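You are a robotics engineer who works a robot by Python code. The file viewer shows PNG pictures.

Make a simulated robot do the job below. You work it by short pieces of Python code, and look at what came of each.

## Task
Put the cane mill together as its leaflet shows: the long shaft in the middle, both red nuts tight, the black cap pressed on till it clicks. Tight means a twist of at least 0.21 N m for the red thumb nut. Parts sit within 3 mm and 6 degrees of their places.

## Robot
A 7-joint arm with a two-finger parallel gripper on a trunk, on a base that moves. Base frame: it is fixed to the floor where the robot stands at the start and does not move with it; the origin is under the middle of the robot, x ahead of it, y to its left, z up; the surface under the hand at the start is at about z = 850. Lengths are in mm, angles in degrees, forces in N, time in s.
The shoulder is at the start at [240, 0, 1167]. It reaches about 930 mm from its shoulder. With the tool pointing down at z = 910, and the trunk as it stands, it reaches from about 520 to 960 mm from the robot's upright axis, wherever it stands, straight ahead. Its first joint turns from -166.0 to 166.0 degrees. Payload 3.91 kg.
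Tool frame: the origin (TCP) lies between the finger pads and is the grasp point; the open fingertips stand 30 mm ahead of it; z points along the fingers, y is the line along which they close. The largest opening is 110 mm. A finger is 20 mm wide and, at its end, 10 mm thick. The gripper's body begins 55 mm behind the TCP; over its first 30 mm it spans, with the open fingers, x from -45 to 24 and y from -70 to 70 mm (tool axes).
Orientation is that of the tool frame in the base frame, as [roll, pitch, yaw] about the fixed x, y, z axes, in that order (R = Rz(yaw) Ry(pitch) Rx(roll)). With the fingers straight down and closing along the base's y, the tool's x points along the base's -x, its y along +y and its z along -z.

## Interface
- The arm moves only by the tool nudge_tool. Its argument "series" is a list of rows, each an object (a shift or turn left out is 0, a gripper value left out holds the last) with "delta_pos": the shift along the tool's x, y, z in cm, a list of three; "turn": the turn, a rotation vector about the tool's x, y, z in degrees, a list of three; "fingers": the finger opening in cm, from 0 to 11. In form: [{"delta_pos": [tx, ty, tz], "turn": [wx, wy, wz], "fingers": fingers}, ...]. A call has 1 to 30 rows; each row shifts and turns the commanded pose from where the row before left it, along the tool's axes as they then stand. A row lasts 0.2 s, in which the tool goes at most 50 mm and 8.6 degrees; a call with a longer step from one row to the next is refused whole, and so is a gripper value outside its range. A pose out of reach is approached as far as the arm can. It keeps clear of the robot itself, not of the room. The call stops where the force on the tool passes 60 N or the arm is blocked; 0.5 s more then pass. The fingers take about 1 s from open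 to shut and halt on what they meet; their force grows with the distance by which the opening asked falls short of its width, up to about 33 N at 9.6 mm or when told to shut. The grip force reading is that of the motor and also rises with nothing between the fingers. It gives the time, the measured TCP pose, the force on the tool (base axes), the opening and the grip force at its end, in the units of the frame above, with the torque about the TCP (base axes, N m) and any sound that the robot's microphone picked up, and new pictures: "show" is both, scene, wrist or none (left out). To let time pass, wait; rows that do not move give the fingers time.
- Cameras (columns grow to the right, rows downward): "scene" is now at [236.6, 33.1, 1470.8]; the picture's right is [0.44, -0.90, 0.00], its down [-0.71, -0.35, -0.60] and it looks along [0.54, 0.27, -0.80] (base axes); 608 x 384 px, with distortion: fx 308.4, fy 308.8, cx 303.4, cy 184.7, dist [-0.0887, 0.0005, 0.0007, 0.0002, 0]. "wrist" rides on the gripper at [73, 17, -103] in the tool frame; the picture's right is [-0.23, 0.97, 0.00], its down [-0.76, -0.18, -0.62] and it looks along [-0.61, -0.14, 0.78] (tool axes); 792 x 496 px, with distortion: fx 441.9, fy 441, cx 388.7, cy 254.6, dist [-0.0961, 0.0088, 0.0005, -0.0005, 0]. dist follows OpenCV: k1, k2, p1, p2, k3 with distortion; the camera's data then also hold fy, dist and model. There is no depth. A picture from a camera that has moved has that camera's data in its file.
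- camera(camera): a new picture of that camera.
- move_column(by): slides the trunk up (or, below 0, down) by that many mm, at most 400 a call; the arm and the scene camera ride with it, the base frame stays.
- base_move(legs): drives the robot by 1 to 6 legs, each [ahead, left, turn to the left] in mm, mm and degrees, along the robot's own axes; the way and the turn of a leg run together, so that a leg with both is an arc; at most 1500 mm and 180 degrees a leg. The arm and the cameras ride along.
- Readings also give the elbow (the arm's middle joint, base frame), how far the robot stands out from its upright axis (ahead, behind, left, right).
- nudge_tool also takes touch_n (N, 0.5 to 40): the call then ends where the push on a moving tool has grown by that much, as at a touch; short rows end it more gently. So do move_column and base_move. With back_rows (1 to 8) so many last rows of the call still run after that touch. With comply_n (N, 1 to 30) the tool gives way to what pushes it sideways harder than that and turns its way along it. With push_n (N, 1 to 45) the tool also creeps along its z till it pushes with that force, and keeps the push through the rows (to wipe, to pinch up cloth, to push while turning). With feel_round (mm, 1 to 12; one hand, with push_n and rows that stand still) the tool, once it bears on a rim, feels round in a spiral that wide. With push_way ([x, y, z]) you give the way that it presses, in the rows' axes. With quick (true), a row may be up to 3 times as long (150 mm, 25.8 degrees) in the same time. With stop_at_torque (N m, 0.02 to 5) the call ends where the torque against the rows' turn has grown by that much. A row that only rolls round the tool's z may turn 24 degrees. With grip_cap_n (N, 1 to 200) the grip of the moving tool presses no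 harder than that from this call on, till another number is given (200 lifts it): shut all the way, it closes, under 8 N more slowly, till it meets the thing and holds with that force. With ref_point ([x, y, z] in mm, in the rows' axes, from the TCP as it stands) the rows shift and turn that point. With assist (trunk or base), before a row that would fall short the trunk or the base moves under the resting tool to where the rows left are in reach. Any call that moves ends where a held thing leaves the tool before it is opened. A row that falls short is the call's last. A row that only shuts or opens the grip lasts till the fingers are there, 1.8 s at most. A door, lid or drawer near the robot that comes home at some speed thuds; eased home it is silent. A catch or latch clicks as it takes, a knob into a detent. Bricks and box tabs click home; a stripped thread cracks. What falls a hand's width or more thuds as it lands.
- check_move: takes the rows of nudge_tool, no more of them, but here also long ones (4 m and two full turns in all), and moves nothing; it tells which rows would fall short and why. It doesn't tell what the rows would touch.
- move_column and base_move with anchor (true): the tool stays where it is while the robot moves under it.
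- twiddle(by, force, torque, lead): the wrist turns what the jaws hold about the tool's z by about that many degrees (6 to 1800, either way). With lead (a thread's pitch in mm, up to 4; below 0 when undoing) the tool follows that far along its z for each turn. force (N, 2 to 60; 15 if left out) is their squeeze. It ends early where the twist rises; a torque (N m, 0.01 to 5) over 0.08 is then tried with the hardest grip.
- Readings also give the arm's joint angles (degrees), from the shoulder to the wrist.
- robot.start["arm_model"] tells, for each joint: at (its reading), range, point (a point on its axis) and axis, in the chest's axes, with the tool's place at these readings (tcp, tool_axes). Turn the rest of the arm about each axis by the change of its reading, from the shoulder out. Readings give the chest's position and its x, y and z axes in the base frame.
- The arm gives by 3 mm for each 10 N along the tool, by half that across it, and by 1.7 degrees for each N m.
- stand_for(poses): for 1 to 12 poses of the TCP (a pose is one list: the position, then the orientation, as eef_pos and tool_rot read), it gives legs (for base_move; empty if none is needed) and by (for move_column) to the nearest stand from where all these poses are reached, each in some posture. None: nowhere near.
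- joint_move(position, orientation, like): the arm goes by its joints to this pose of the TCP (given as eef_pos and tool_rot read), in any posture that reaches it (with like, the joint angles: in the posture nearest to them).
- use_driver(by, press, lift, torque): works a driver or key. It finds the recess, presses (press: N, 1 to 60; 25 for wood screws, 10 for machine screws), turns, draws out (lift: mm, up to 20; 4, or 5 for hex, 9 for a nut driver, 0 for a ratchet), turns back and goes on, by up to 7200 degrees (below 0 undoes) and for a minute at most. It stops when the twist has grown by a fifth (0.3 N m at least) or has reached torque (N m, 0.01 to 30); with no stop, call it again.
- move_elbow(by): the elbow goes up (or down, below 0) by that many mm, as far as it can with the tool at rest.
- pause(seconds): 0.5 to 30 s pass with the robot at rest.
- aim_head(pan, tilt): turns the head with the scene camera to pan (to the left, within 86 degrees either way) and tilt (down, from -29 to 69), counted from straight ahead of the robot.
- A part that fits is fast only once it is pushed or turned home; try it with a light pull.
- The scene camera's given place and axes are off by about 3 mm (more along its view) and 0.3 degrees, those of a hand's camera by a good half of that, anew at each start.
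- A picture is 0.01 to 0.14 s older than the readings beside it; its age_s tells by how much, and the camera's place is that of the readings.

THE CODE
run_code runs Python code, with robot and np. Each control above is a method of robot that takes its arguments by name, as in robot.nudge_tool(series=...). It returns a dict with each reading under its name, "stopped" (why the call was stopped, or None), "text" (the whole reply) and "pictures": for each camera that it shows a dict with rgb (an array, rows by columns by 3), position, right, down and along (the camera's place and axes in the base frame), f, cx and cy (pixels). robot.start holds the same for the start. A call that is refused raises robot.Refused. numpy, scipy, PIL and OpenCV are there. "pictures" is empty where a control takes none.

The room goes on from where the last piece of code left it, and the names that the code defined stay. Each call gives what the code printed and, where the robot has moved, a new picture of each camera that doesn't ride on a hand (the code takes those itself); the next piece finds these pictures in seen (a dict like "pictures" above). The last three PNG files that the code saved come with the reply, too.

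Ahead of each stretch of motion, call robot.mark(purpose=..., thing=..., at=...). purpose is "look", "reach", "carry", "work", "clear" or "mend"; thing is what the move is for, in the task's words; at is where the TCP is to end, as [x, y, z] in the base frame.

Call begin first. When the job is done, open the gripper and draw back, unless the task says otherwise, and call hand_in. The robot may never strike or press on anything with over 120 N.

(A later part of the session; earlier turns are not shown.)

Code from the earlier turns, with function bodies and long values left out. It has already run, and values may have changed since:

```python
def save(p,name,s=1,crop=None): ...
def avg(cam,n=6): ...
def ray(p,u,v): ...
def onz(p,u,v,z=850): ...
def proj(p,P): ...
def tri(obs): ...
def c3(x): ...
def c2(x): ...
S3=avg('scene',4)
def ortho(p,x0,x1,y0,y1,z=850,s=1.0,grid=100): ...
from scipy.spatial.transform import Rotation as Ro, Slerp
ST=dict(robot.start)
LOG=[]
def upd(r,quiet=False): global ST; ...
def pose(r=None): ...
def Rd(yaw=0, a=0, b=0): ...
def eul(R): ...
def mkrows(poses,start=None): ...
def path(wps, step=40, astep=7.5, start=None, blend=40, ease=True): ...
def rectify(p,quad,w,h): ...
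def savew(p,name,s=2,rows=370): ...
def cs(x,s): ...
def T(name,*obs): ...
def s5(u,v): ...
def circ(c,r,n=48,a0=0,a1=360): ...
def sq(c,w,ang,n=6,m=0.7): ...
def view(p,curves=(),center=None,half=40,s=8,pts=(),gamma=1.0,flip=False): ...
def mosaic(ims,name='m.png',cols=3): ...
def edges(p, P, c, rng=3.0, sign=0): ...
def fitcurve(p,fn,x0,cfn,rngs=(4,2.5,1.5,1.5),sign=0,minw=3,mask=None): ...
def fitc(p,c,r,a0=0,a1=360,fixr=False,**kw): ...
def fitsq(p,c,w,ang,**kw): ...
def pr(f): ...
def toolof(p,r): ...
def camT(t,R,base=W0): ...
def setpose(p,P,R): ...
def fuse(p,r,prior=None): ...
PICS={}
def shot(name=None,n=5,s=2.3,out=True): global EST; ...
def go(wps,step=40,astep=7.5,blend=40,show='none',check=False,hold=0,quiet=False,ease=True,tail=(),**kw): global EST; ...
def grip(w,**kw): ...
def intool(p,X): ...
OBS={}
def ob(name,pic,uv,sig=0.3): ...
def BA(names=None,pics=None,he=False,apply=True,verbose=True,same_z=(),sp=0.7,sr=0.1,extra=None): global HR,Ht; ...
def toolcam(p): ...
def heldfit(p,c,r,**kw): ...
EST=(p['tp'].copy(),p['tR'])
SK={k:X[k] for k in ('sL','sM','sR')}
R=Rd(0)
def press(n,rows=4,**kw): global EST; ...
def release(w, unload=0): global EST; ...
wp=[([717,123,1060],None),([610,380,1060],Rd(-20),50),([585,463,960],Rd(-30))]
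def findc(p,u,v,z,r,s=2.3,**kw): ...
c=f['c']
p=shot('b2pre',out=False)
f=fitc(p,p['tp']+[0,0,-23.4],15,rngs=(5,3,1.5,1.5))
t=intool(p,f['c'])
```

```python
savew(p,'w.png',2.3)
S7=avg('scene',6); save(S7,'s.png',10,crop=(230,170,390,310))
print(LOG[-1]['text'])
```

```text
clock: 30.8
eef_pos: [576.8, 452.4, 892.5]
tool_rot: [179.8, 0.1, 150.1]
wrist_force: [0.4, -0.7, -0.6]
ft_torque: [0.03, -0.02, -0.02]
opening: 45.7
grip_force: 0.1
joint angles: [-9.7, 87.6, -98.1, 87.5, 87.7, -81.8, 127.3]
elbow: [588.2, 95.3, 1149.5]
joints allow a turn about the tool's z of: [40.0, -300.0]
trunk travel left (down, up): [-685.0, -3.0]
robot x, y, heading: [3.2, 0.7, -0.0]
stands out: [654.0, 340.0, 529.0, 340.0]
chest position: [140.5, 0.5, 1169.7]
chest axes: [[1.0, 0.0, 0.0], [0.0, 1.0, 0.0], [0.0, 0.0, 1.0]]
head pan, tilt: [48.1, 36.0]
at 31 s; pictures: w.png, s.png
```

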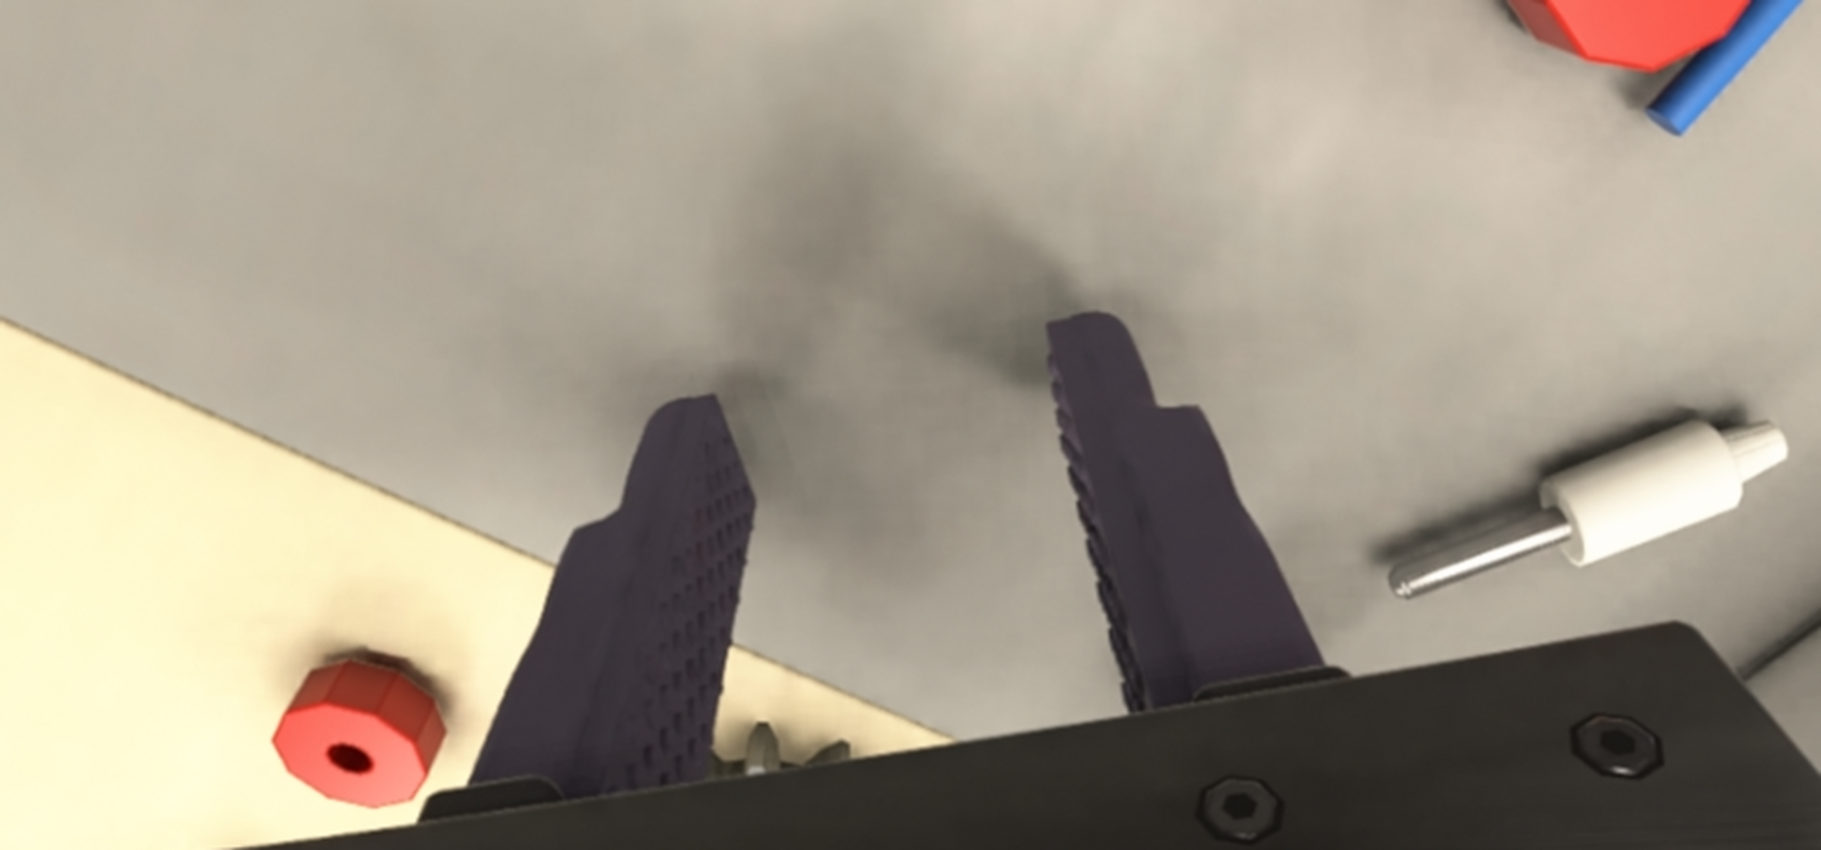

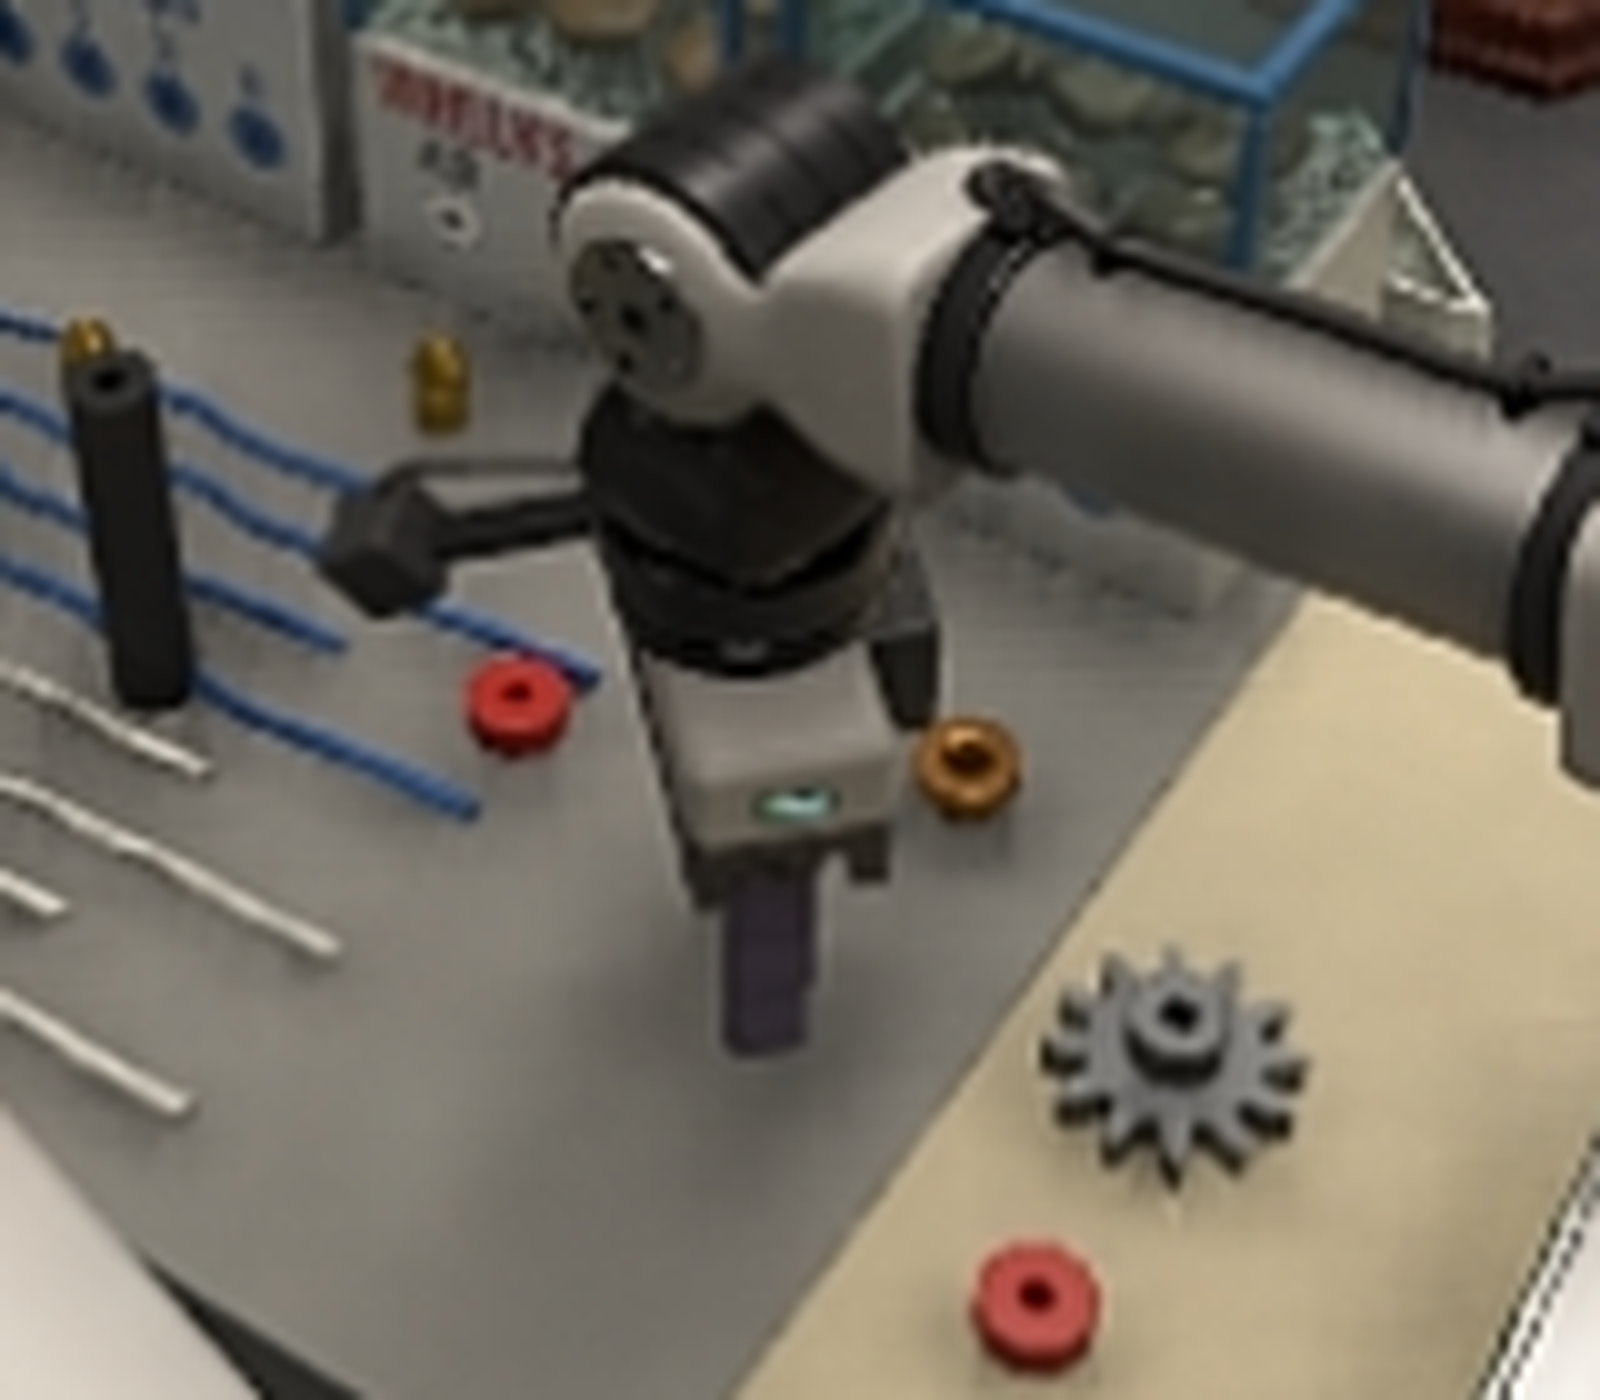

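```python
c=onz(S7,230+cs(967,10),170+cs(760,10),869)+(tri([(PICS[k],*OBS['gearL'][k][0]) for k in OBS['gearL']])[0]-onz(S7,230+cs(1179,10),170+cs(1013,10),876.5))*[1,1,0]; print(c)
robot.mark(purpose='mend',thing='bush',at=[c[0],c[1],893])
r=go([([577,453,925],None,50),([c[0],c[1],935],Rd(-30),50)],step=30,blend=15,hold=1)
p=shot('b2over2')
f=fitc(p,c,15,rngs=(8,5,3,1.5,1.5)); pr(f); print(intool(p,f['c']))
```

```text
[664.24744561 457.77828459 869.        ]
t 32.7 pos [665.9, 460.1, 934.7] rot [-180.0, 0.0, 150.2] F [0.0, 0.0, 0.4] T [-0.02, 0.02, -0.01] op 49.7 gf 0.1 
   J [-11.6, 90.2, -95.0, 71.1, 91.9, -85.3, 112.7] elb [585.7, 105.9, 1164.3] base [3.2, 0.7, -0.0] chestz 1169.7 | stopped: None | joints allow a turn about the tool's z of: [60.0, -280.0]
shot b2over2 tool [665.27 459.54 934.86] [179.99, -0.06, 150.08]
{'c': [664.59, 458.65, 869.0], 'r': 14.86, 'res': 0.32, 'n': 48, 'uv': [385.27, 137.46]}
[ 0.08823493 -1.12549798 65.85872527]
at 33 s; pictures: scene, w.png
```

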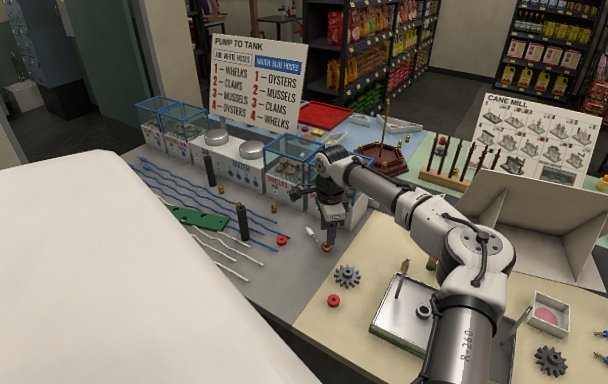

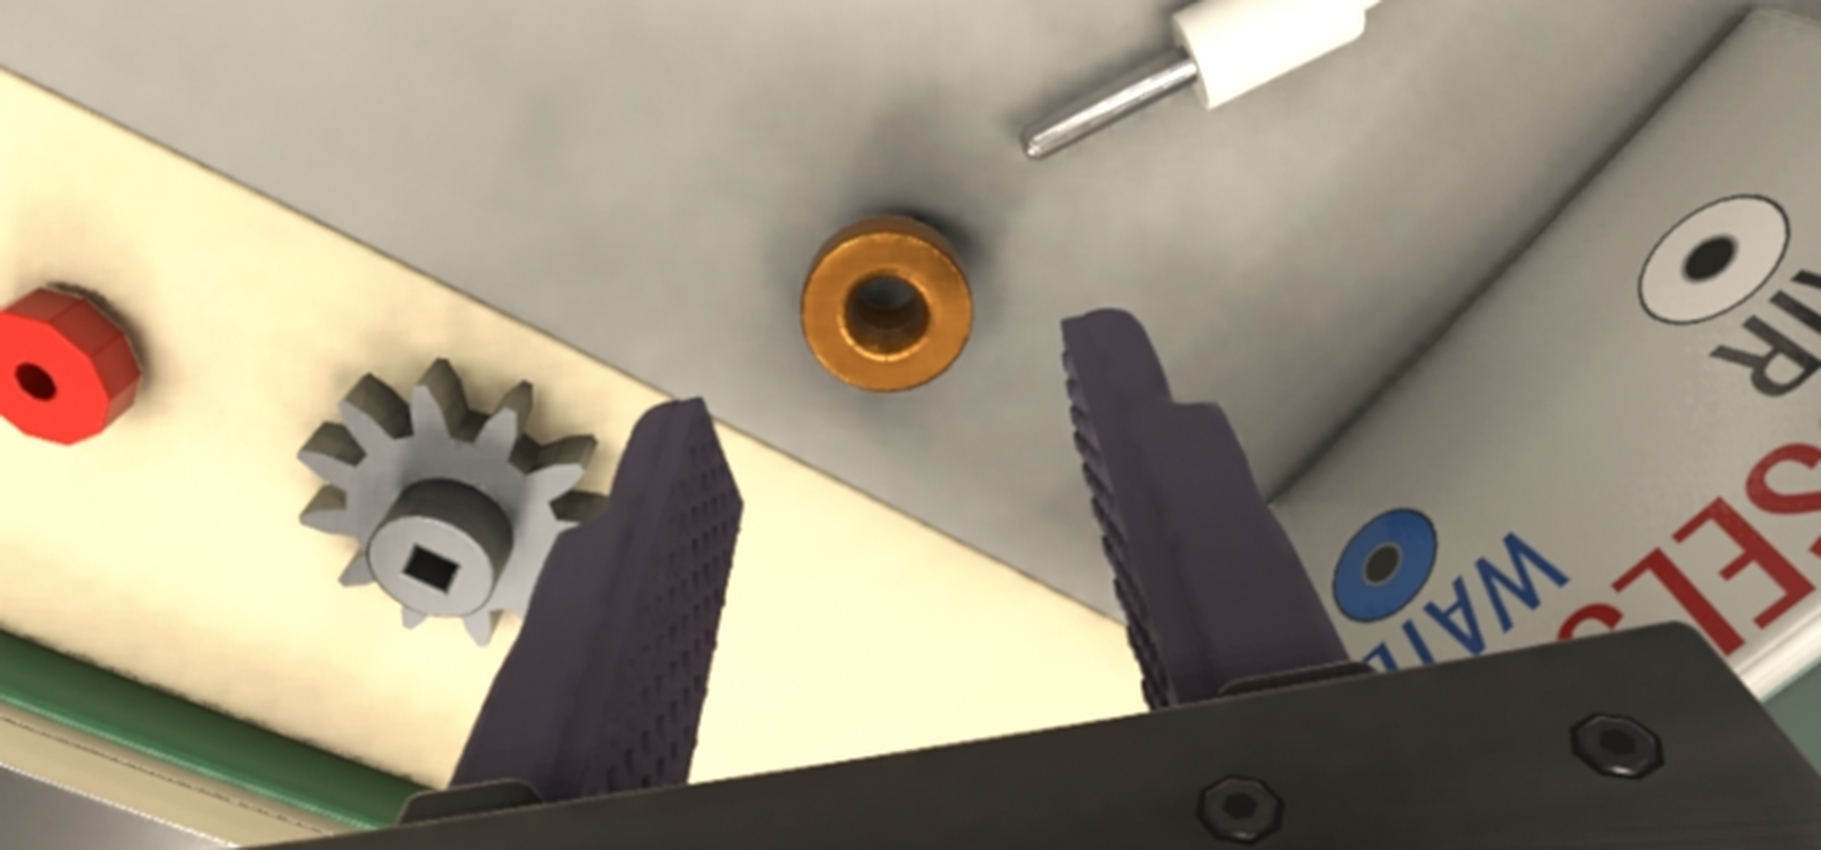

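```python
a=onz(p,cs(1275,2.3),cs(500,2.3),850); b=onz(p,cs(1750,2.3),cs(10,2.3),850); print(a,b)
d=(b-a)/np.linalg.norm(b-a); n=np.array([d[1],-d[0],0])
for yaw in (-30,-20,-10):
    print(yaw,[round(float((a-(f['c']+Rd(yaw).apply(k)))@n),1) for k in ([-45,70,0],[-45,-70,0],[24,70,0])])
PB=PICS['b2over']; print(onz(PB,cs(1365,2.3),cs(660,2.3),850),onz(PB,cs(1772,2.3),cs(302,2.3),850))
```

```text
[760.21797464 486.75885101 850.        ] [728.16904682 605.27076358 850.        ]
-30 [18.3, 117.5, 67.0]
-20 [22.6, 103.1, 79.0]
-10 [29.2, 88.6, 91.7]
[764.2073148  478.66314498 850.        ] [730.21376126 605.29090693 850.        ]
at 33 s; pictures: none, as the robot has not moved
```

```python
c=f['c']
robot.mark(purpose='reach',thing='bush',at=[c[0],c[1],893])
r=go([([c[0],c[1],892.5],Rd(-30),46)],step=20)
p=shot('b2pre',out=False); f=fitc(p,p['tp']+[0,0,-23.4],15,rngs=(6,4,2,1.5)); pr(f); t=intool(p,f['c']); print(t)
assert np.abs(t[:2]).max()<3 and f['n']>35
r=grip(0); assert 25<r['opening']<30
robot.mark(purpose='carry',thing='bush',at=[674,164,921])
R=Rd(-30); ov=SK['sL']+R.apply([-15,0,0])
wp=[([c[0]-5,c[1]-5,960],None),([665,370,1072],None),([ov[0]-3,ov[1]+10,1072],None),([ov[0],ov[1],1020],None),([ov[0],ov[1],965],None)]
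r=go(wp,step=40,blend=40)
p=shot('b2sock')
```

```text
t 33.7 pos [664.4, 458.9, 892.1] rot [-180.0, 0.0, 150.2] F [0.2, 0.1, -0.2] T [-0.02, 0.03, 0.05] op 45.8 gf 0.1 
   J [-12.0, 86.4, -96.5, 70.4, 88.8, -82.7, 112.6] elb [585.4, 111.1, 1143.6] base [3.2, 0.7, -0.0] chestz 1169.7 | stopped: None | joints allow a turn about the tool's z of: [60.0, -280.0]
shot b2pre tool [664.25 459.27 892.12] [-179.98, -0.06, 150.07]
{'c': [665.2, 459.0, 868.72], 'r': 14.87, 'res': 0.24, 'n': 47, 'uv': [389.38, 193.19]}
[-0.9810605   0.24904384 23.39883892]
t 34.7 pos [664.3, 459.0, 890.9] rot [-180.0, 0.1, 150.2] F [-0.1, -0.7, -0.7] T [-0.02, -0.01, -0.03] op 28.7 gf 32.8 
   J [-12.0, 86.4, -96.4, 70.4, 88.7, -82.7, 112.8] elb [585.4, 111.1, 1143.6] base [3.2, 0.7, -0.0] chestz 1169.7 | stopped: None | mean force: [0.12, -0.12, 0.17] joints allow a turn about the tool's z of: [60.0, -280.0]
t 38.2 pos [683.9, 157.2, 967.1] rot [-180.0, 0.1, 150.2] F [0.2, 0.7, -1.0] T [0.0, 0.0, -0.03] op 28.7 gf 32.8 
   J [35.5, 91.8, -91.1, 109.8, 91.3, -88.3, 104.3] elb [552.1, -179.6, 1182.8] base [3.2, 0.7, -0.0] chestz 1169.5 | stopped: None | joints allow a turn about the tool's z of: [70.0, -270.0]
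shot b2sock tool [684.11 157.46 966.72] [180.0, 0.03, 150.1]
at 38 s; pictures: scene, w.png
```

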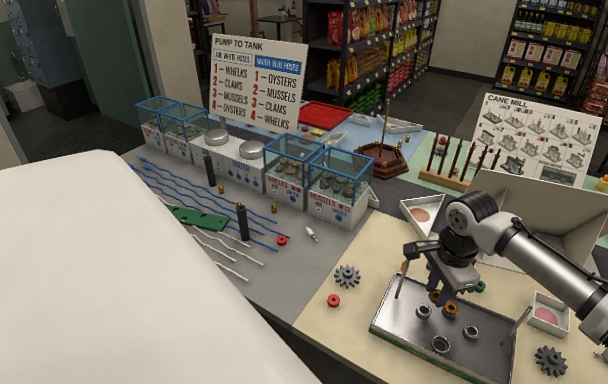

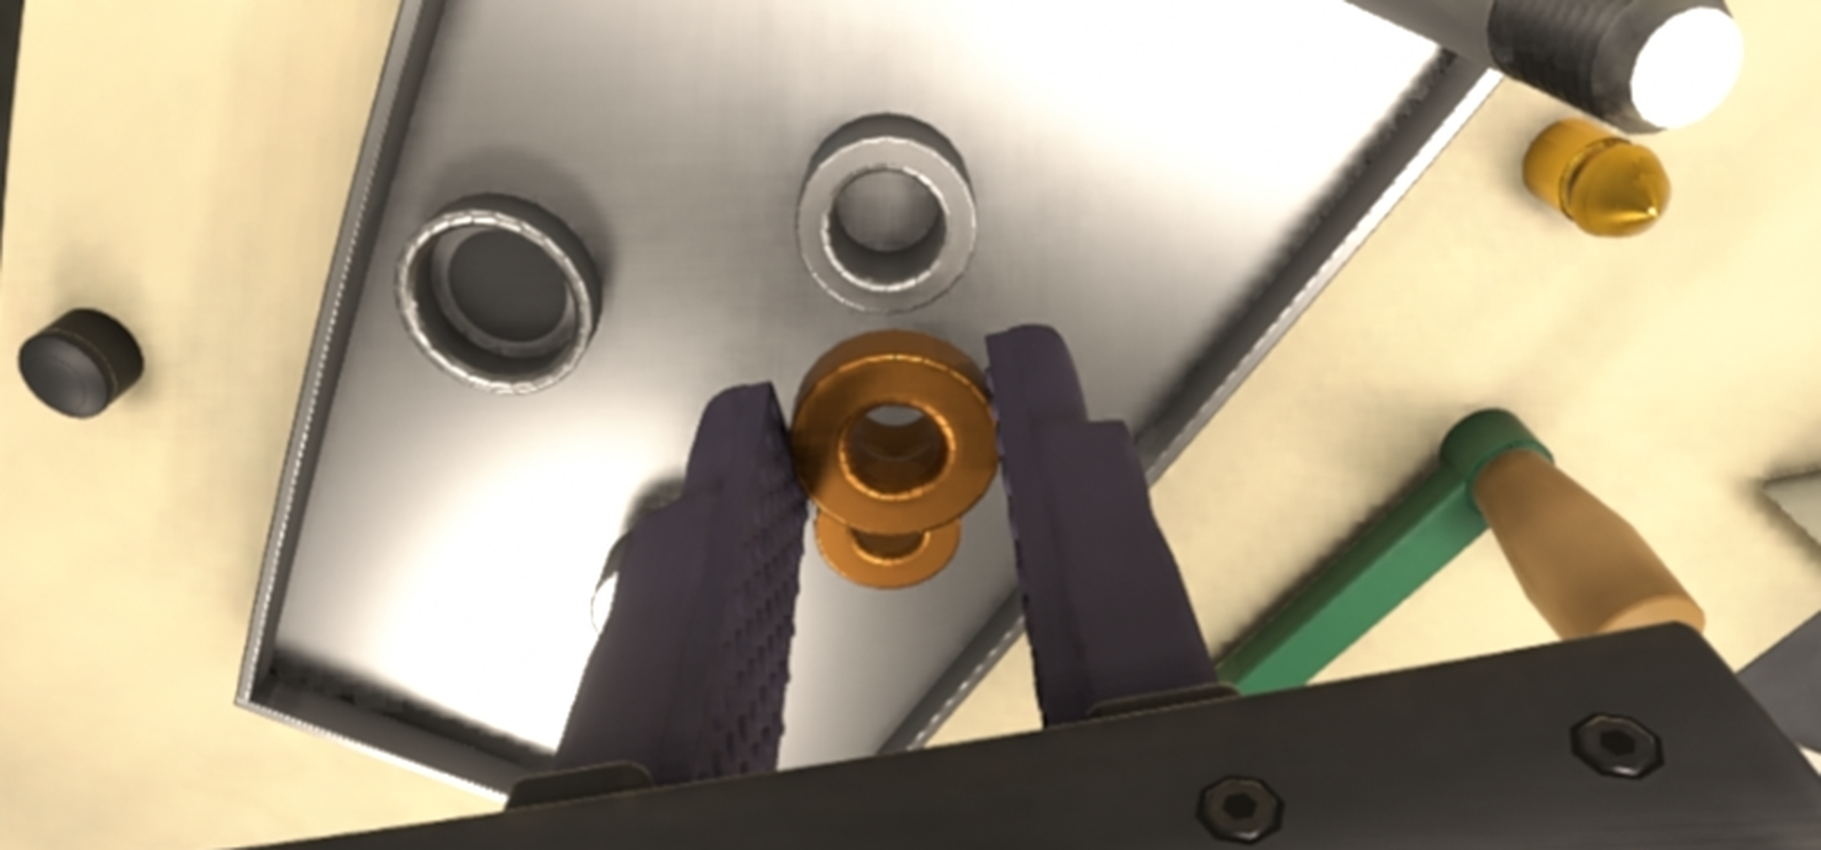

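```python
fs=findc(p,886,224,889.4,16,rngs=(2.5,1.5,1.5))
fd=findc(p,496,302,885,17,rngs=(4,2.5,1.5,1.5))
fh,q=heldfit(p,[-1,0,23.2],14.9,mask=lambda P,uv:np.abs(P[:,1])<12.5); pr(fh)
ob('sL','b2sock',fs['uv']); ob('drain','b2sock',fd['uv'])
ob('cap','b2sock',(cs(63,2.3),cs(374,2.3)),1); ob('cap','W0',(c2(197),c2(450)),1)
ob('rodL','b2sock',(cs(1687,2.3),cs(68,2.3)),0.7); ob('rodL','W3',(cs(1797,2.3),cs(257,2.3)),0.7)
for n in ('cap','rodL'): print(n,tri([(PICS[k],*OBS[n][k][0]) for k in OBS[n]]))
R=Rd(-30); tgt=fs['c']-R.apply(fh['t']); print(tgt)
CMD=np.array([ov[0],ov[1],965.]); EST=(0.7*CMD+0.3*EST[0],EST[1])
r=go([([tgt[0],tgt[1],946],R),([tgt[0],tgt[1],937],R)],step=20,blend=5)
p=shot('b2low',out=False)
fd2=fitc(p,fd['c'],fd['r'],rngs=(5,3,1.5,1.5)); pr(fd2)
fs2=fitc(p,fs['c'],16,fixr=True,a0=150-60,a1=150+60,rngs=(5,3,1.5,1.5)); pr(fs2)
print('socket in tool',intool(p,fs2['c']),intool(p,fs['c']+fd2['c']-fd['c']),'bush',fh['t'])
mosaic([view(p,[circ(fs2['c'],16),circ(fd2['c'],fd2['r'])],center=(320,170),half=(200,110),s=4,gamma=0.8)])
```

```text
{'c': [674.8, 164.52, 889.4], 'r': 15.74, 'res': 0.25, 'n': 47, 'uv': [385.12, 98.88]}
{'c': [635.2, 99.72, 885.0], 'r': 17.64, 'res': 0.31, 'n': 37, 'uv': [216.43, 131.73]}
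{'c': [1.81, 0.02, -23.2], 'r': 14.83, 'res': 0.24, 'n': 28, 'uv': [389.28, 195.78], 't': [-1.81, 0.02, 23.2]}
cap (array([5.70883340e+02, 2.88255408e-02, 8.64347264e+02]), [array([ 1.6, -2.1]), array([-1.1,  0.8])])
rodL (array([ 665.71016359,  231.53288446, 1012.06499299]), [array([-4.3, -1.9]), array([0.6, 1.3])])
[673.22887185 165.40373135 912.6       ]
t 39.3 pos [672.8, 165.1, 937.3] rot [-180.0, 0.1, 150.2] F [0.0, 0.2, -0.4] T [0.01, 0.03, -0.01] op 28.7 gf 33.3 
   J [34.9, 89.4, -93.7, 111.5, 88.1, -86.7, 106.6] elb [554.6, -176.8, 1163.3] base [3.2, 0.7, -0.0] chestz 1169.5 | stopped: None | joints allow a turn about the tool's z of: [60.0, -270.0]
shot b2low tool [672.75 164.92 937.16] [-179.98, -0.04, 150.06]
{'c': [635.35, 100.59, 885.0], 'r': 17.43, 'res': 0.32, 'n': 43, 'uv': [208.53, 191.3]}
{'c': [675.37, 164.33, 889.4], 'r': 16.0, 'res': 0.24, 'n': 47, 'uv': [391.75, 162.91]}
socket in tool [-2.59302765  0.81548729 47.76176043] [-1.6993981   1.51896266 47.76201329] bush [-1.80608887e+00  2.13982049e-02  2.32000000e+01]
at 39 s; pictures: scene, m.png
```

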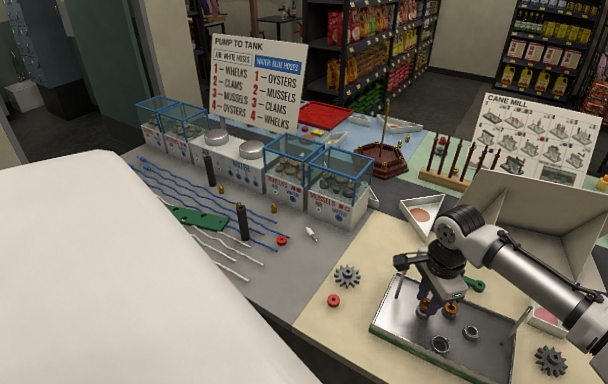

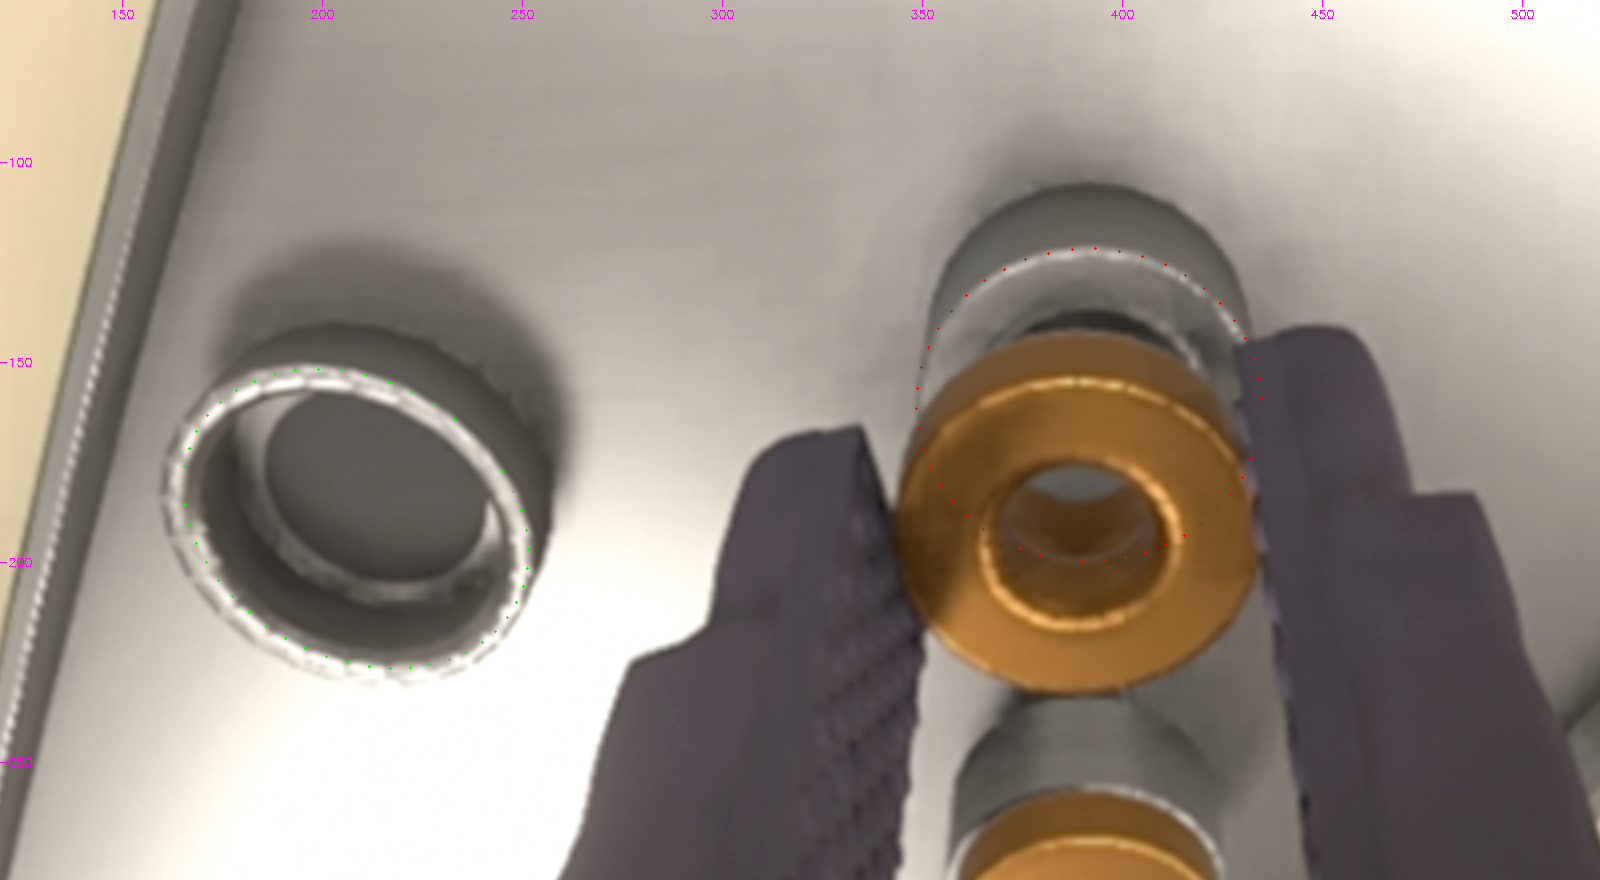

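```python
def rel(d,R=None):
    return EST[0]+(R or EST[1]).apply(d)
a=rel([-0.8,0.8,0]); 
r=go([([a[0],a[1],935],R),([a[0],a[1],915],R)],step=3,touch_n=12,ease=False,blend=0)
robot.mark(purpose='work',thing='bush',at=[a[0],a[1],920.5])
r=press(15,4)
p=shot('b2in',out=False)
mosaic([view(p,[circ(fs2['c'],16)],center=(320,170),half=(200,110),s=4,gamma=0.8)])
```

```text
t 41.6 pos [674.7, 164.6, 920.4] rot [-180.0, 0.1, 150.2] F [-0.5, 0.4, -0.5] T [-0.01, -0.02, 0.03] op 28.7 gf 33.1 
   J [34.7, 88.6, -95.5, 111.0, 86.7, -85.4, 106.4] elb [555.3, -173.9, 1154.1] base [3.2, 0.7, -0.0] chestz 1169.6 | stopped: stopped in row 8: the force on the tool changed by as much as was asked; the commanded pose now lies on the row's line, as far along as the tool got | joints allow a turn about the tool's z of: [60.0, -270.0] stopped in row 8: the force on the tool changed by as much as was asked; the commanded pose now lies on the row's line, as far along as the tool got
t 42.6 pos [673.3, 163.8, 921.1] rot [179.9, 0.1, 149.9] F [-0.6, -1.1, 15.3] T [-0.02, 0.03, -0.01] op 28.7 gf 32.6 
   J [34.7, 88.3, -95.6, 110.9, 86.3, -85.4, 106.5] elb [556.6, -179.1, 1156.4] base [3.2, 0.7, -0.0] chestz 1170.1 | stopped: None | mean force: [-0.46, -0.52, 11.05] joints allow a turn about the tool's z of: [60.0, -270.0]
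shot b2in tool [672.85 164.11 920.94] [179.9, 0.08, 149.96]
at 43 s; pictures: scene, m.png
```

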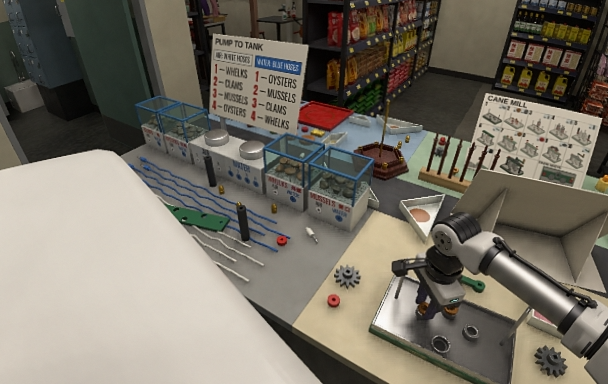

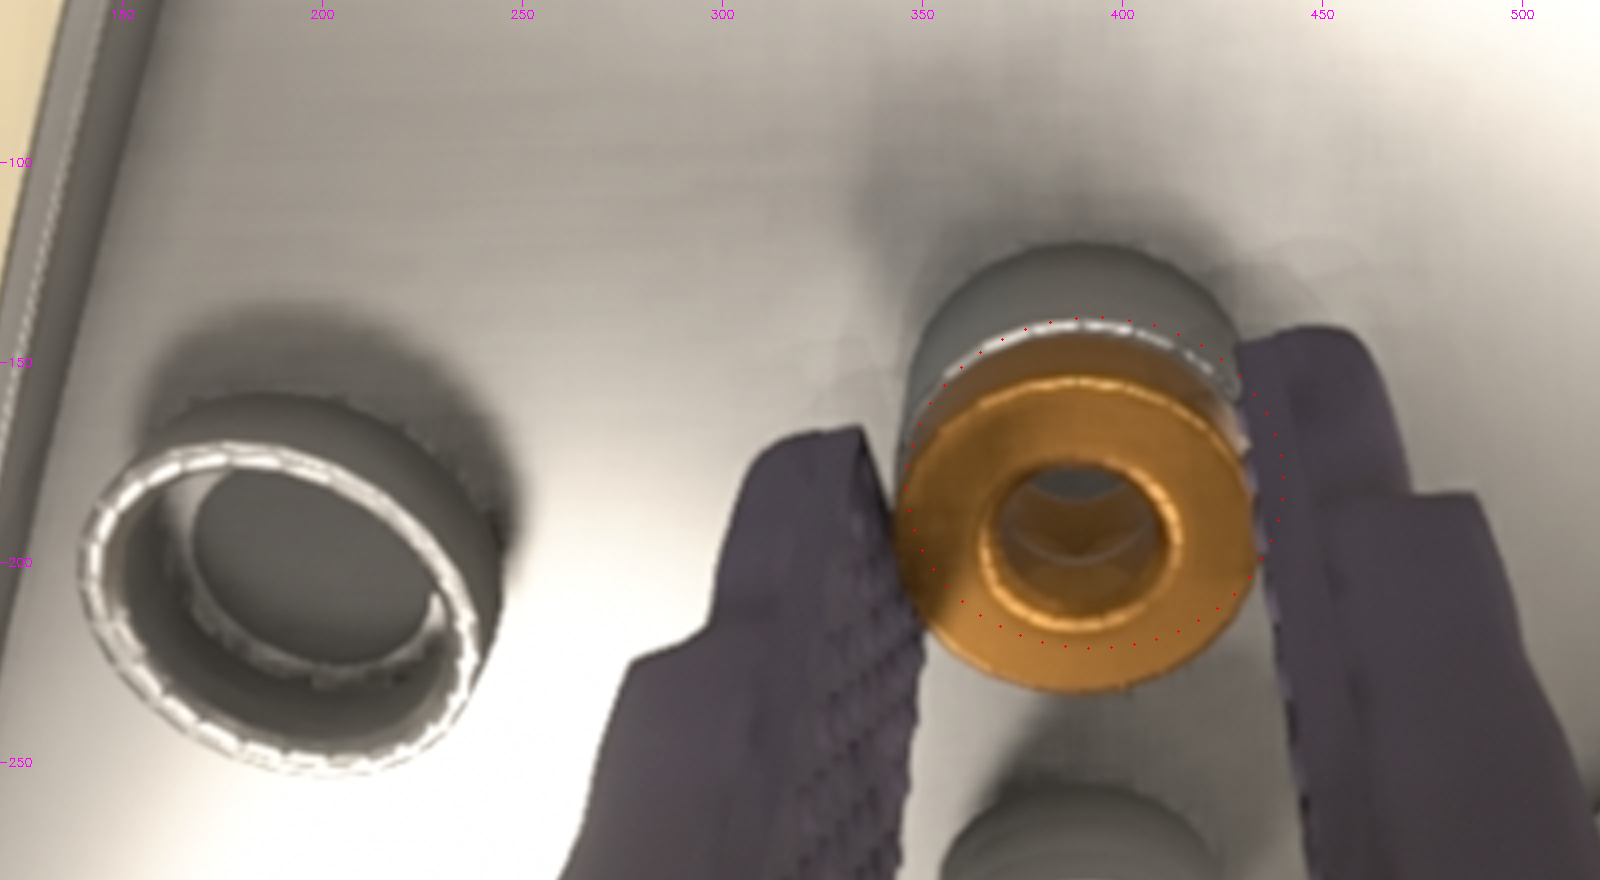

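```python
robot.mark(purpose='clear',thing='bush',at=[674,164,1065])
r=upd(robot.nudge_tool(series=[{'delta_pos':[0,0,-0.55]}],show='none')); EST=pose(r)
r=release(46)
r=go([([674,164,1065],Rd(-30))],step=45)
for n,(u,v,z) in dict(bush3=(1016,516,869),strainer=(964,556,880),r1=(881,400,965),r2=(950,374,965),r3=(1012,346,965)).items(): print(n,onz(S3,c3(u),c3(v),z).round())
print(robot.stand_for(poses=[[1095,-470,1000]+eul(Rd(10)),[905,-385,893]+eul(Rd(10)),[635,100,920]+eul(Rd(10)),[674,164,1150]+eul(Rd(-30))])['text'])
```

```text
t 43.3 pos [674.8, 166.1, 922.0] rot [179.9, 0.0, 149.9] F [0.5, -0.6, 2.6] T [-0.03, -0.02, -0.01] op 28.7 gf 32.8 
   J [34.6, 88.3, -95.4, 110.8, 86.3, -85.5, 106.5] elb [558.0, -173.5, 1155.9] base [3.2, 0.7, -0.0] chestz 1169.4 | stopped: None | joints allow a turn about the tool's z of: [60.0, -270.0]
t 44.0 pos [674.2, 164.9, 918.4] rot [179.9, 0.0, 149.9] F [0.2, 0.3, -0.7] T [-0.01, 0.03, -0.01] op 45.9 gf 0.1 
   J [34.5, 88.2, -95.5, 110.9, 86.2, -85.4, 106.7] elb [554.9, -173.5, 1155.4] base [3.2, 0.7, -0.0] chestz 1169.4 | stopped: None | mean force: [0.21, -0.65, 1.74] joints allow a turn about the tool's z of: [60.0, -270.0]
t 45.4 pos [673.6, 163.5, 1065.3] rot [179.9, 0.0, 149.9] F [0.5, -0.4, -0.2] T [0.03, 0.01, 0.0] op 45.9 gf 0.0 
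   J [34.9, 98.2, -80.7, 109.3, 100.8, -95.9, 105.6] elb [549.0, -173.6, 1227.0] base [3.2, 0.7, -0.0] chestz 1169.5 | stopped: None | joints allow a turn about the tool's z of: [70.0, -280.0]
bush3 [ 913. -388.  869.]
strainer [ 863. -307.  880.]
r1 [1030. -280.  965.]
r2 [1053. -366.  965.]
r3 [1086. -455.  965.]
legs: [[300.0, -300.0, 0.0]]
by: 0.0
at 45 s; pictures: scene
```

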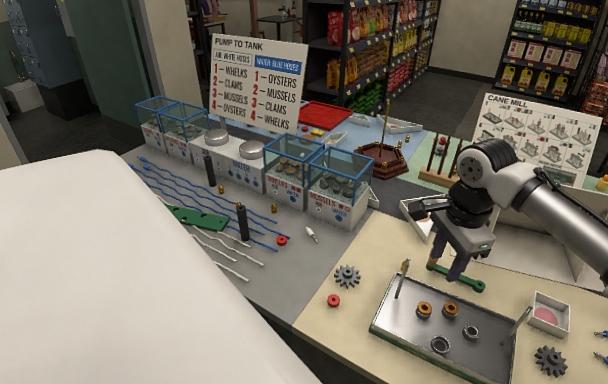

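```python
def leg(frm,to):
    th=np.radians(to[2]-frm[2]); h=np.radians(frm[2])
    d=np.array([[np.cos(h),np.sin(h)],[-np.sin(h),np.cos(h)]])@(np.array(to[:2])-np.array(frm[:2]))
    if abs(th)>1e-4:
        V=np.array([[np.sin(th),-(1-np.cos(th))],[1-np.cos(th),np.sin(th)]])/th; d=np.linalg.solve(V,d)
    return [float(d[0]),float(d[1]),float(to[2]-frm[2])]
def drive(stands,**kw):
    global EST
    cur=ST['robot x, y, heading']; legs=[]
    for s in stands:
        s=list(s); s[2]=cur[2]+((s[2]-cur[2]+180)%360-180); legs.append(leg(cur,s)); cur=s
    print('legs',np.round(legs).tolist())
    r=upd(robot.base_move(legs=legs,**kw)); EST=pose(r); print('stands out',r['stands out']); return r
robot.mark(purpose='reach',thing='bush',at=[913,-388,893])
robot.aim_head(pan=-15,tilt=60)
r=drive([(220,-272,15)])
S8=avg('scene',6); save(S8,'s.png',3)
```

```text
legs [[180.0, -300.0, 15.0]]
t 50.1 pos [828.3, 61.0, 1066.3] rot [179.9, 0.1, 165.1] F [-0.1, 0.0, -0.8] T [0.0, 0.0, 0.02] op 45.9 gf 0.0 
   J [34.9, 98.2, -80.7, 109.3, 100.8, -95.9, 105.7] elb [795.2, -297.9, 1225.1] base [219.4, -273.5, 15.1] chestz 1170.1 | stopped: None | 
stands out [723.0, 340.0, 340.0, 340.0]
at 50 s; pictures: scene, s.png
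```

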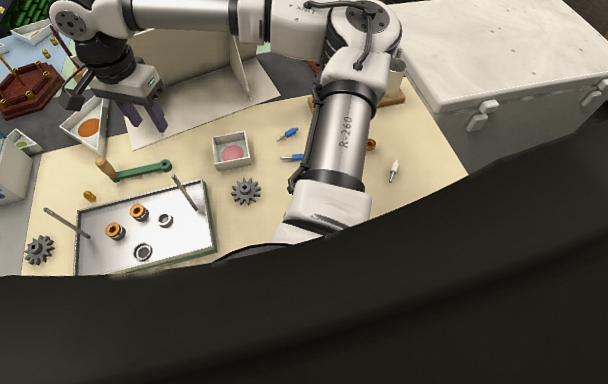

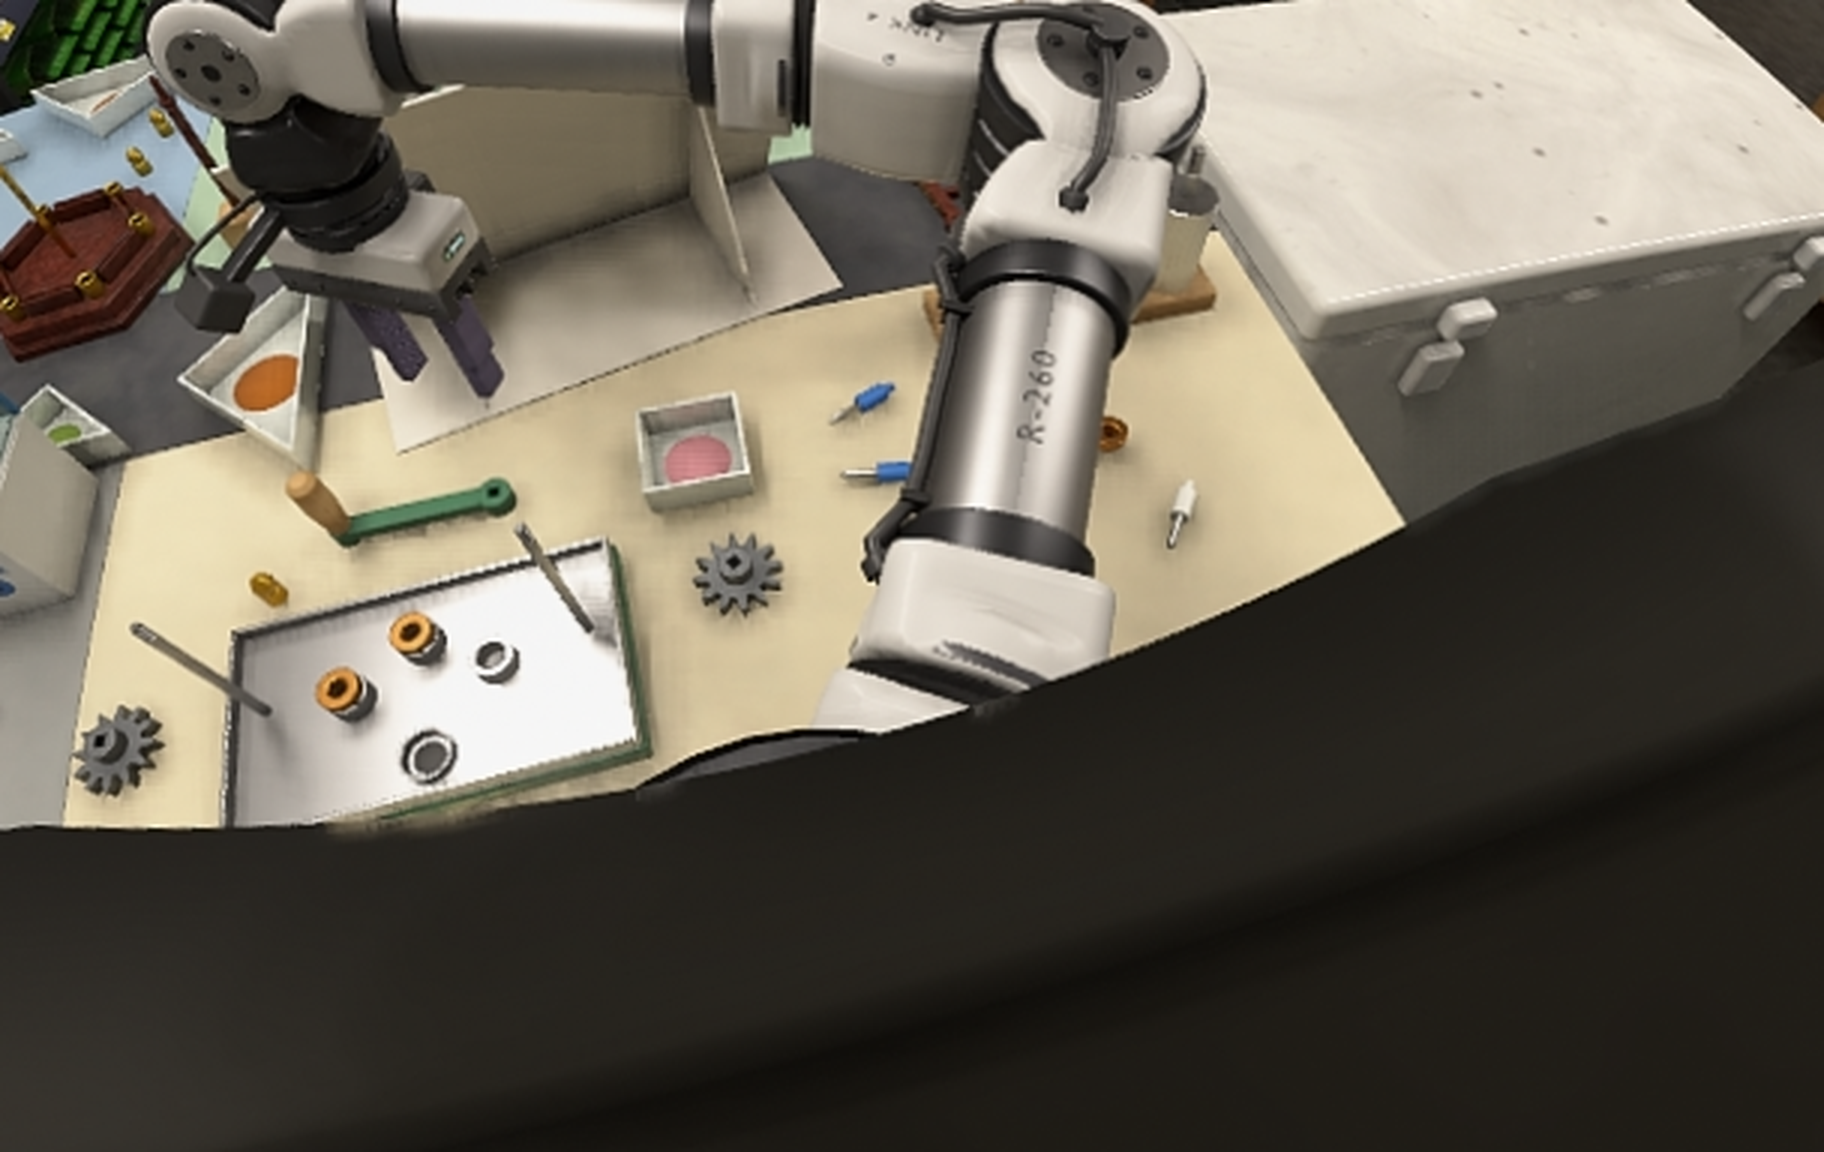

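```python
wp=[([870,-200,1050],Rd(10),50),([905,-388,1000],Rd(25)),([908,-389,965],Rd(25))]
go(wp,check=True)
r=go(wp,step=42,blend=60,hold=1)
p=shot('b3over')
```

```text
every row is in reach
t 53.2 pos [907.7, -390.4, 967.1] rot [179.9, 0.1, -155.0] F [0.6, 0.3, 0.9] T [0.0, -0.02, 0.02] op 50.0 gf 0.1 
   J [89.6, 85.9, -86.6, 106.0, 87.0, -94.3, 6.1] elb [579.8, -546.0, 1145.8] base [219.6, -273.7, 15.1] chestz 1170.1 | stopped: None | joints allow a turn about the tool's z of: [170.0, -170.0]
shot b3over tool [ 907.38 -391.62  967.53] [179.94, 0.03, -154.97]
at 53 s; pictures: scene, w.png
```

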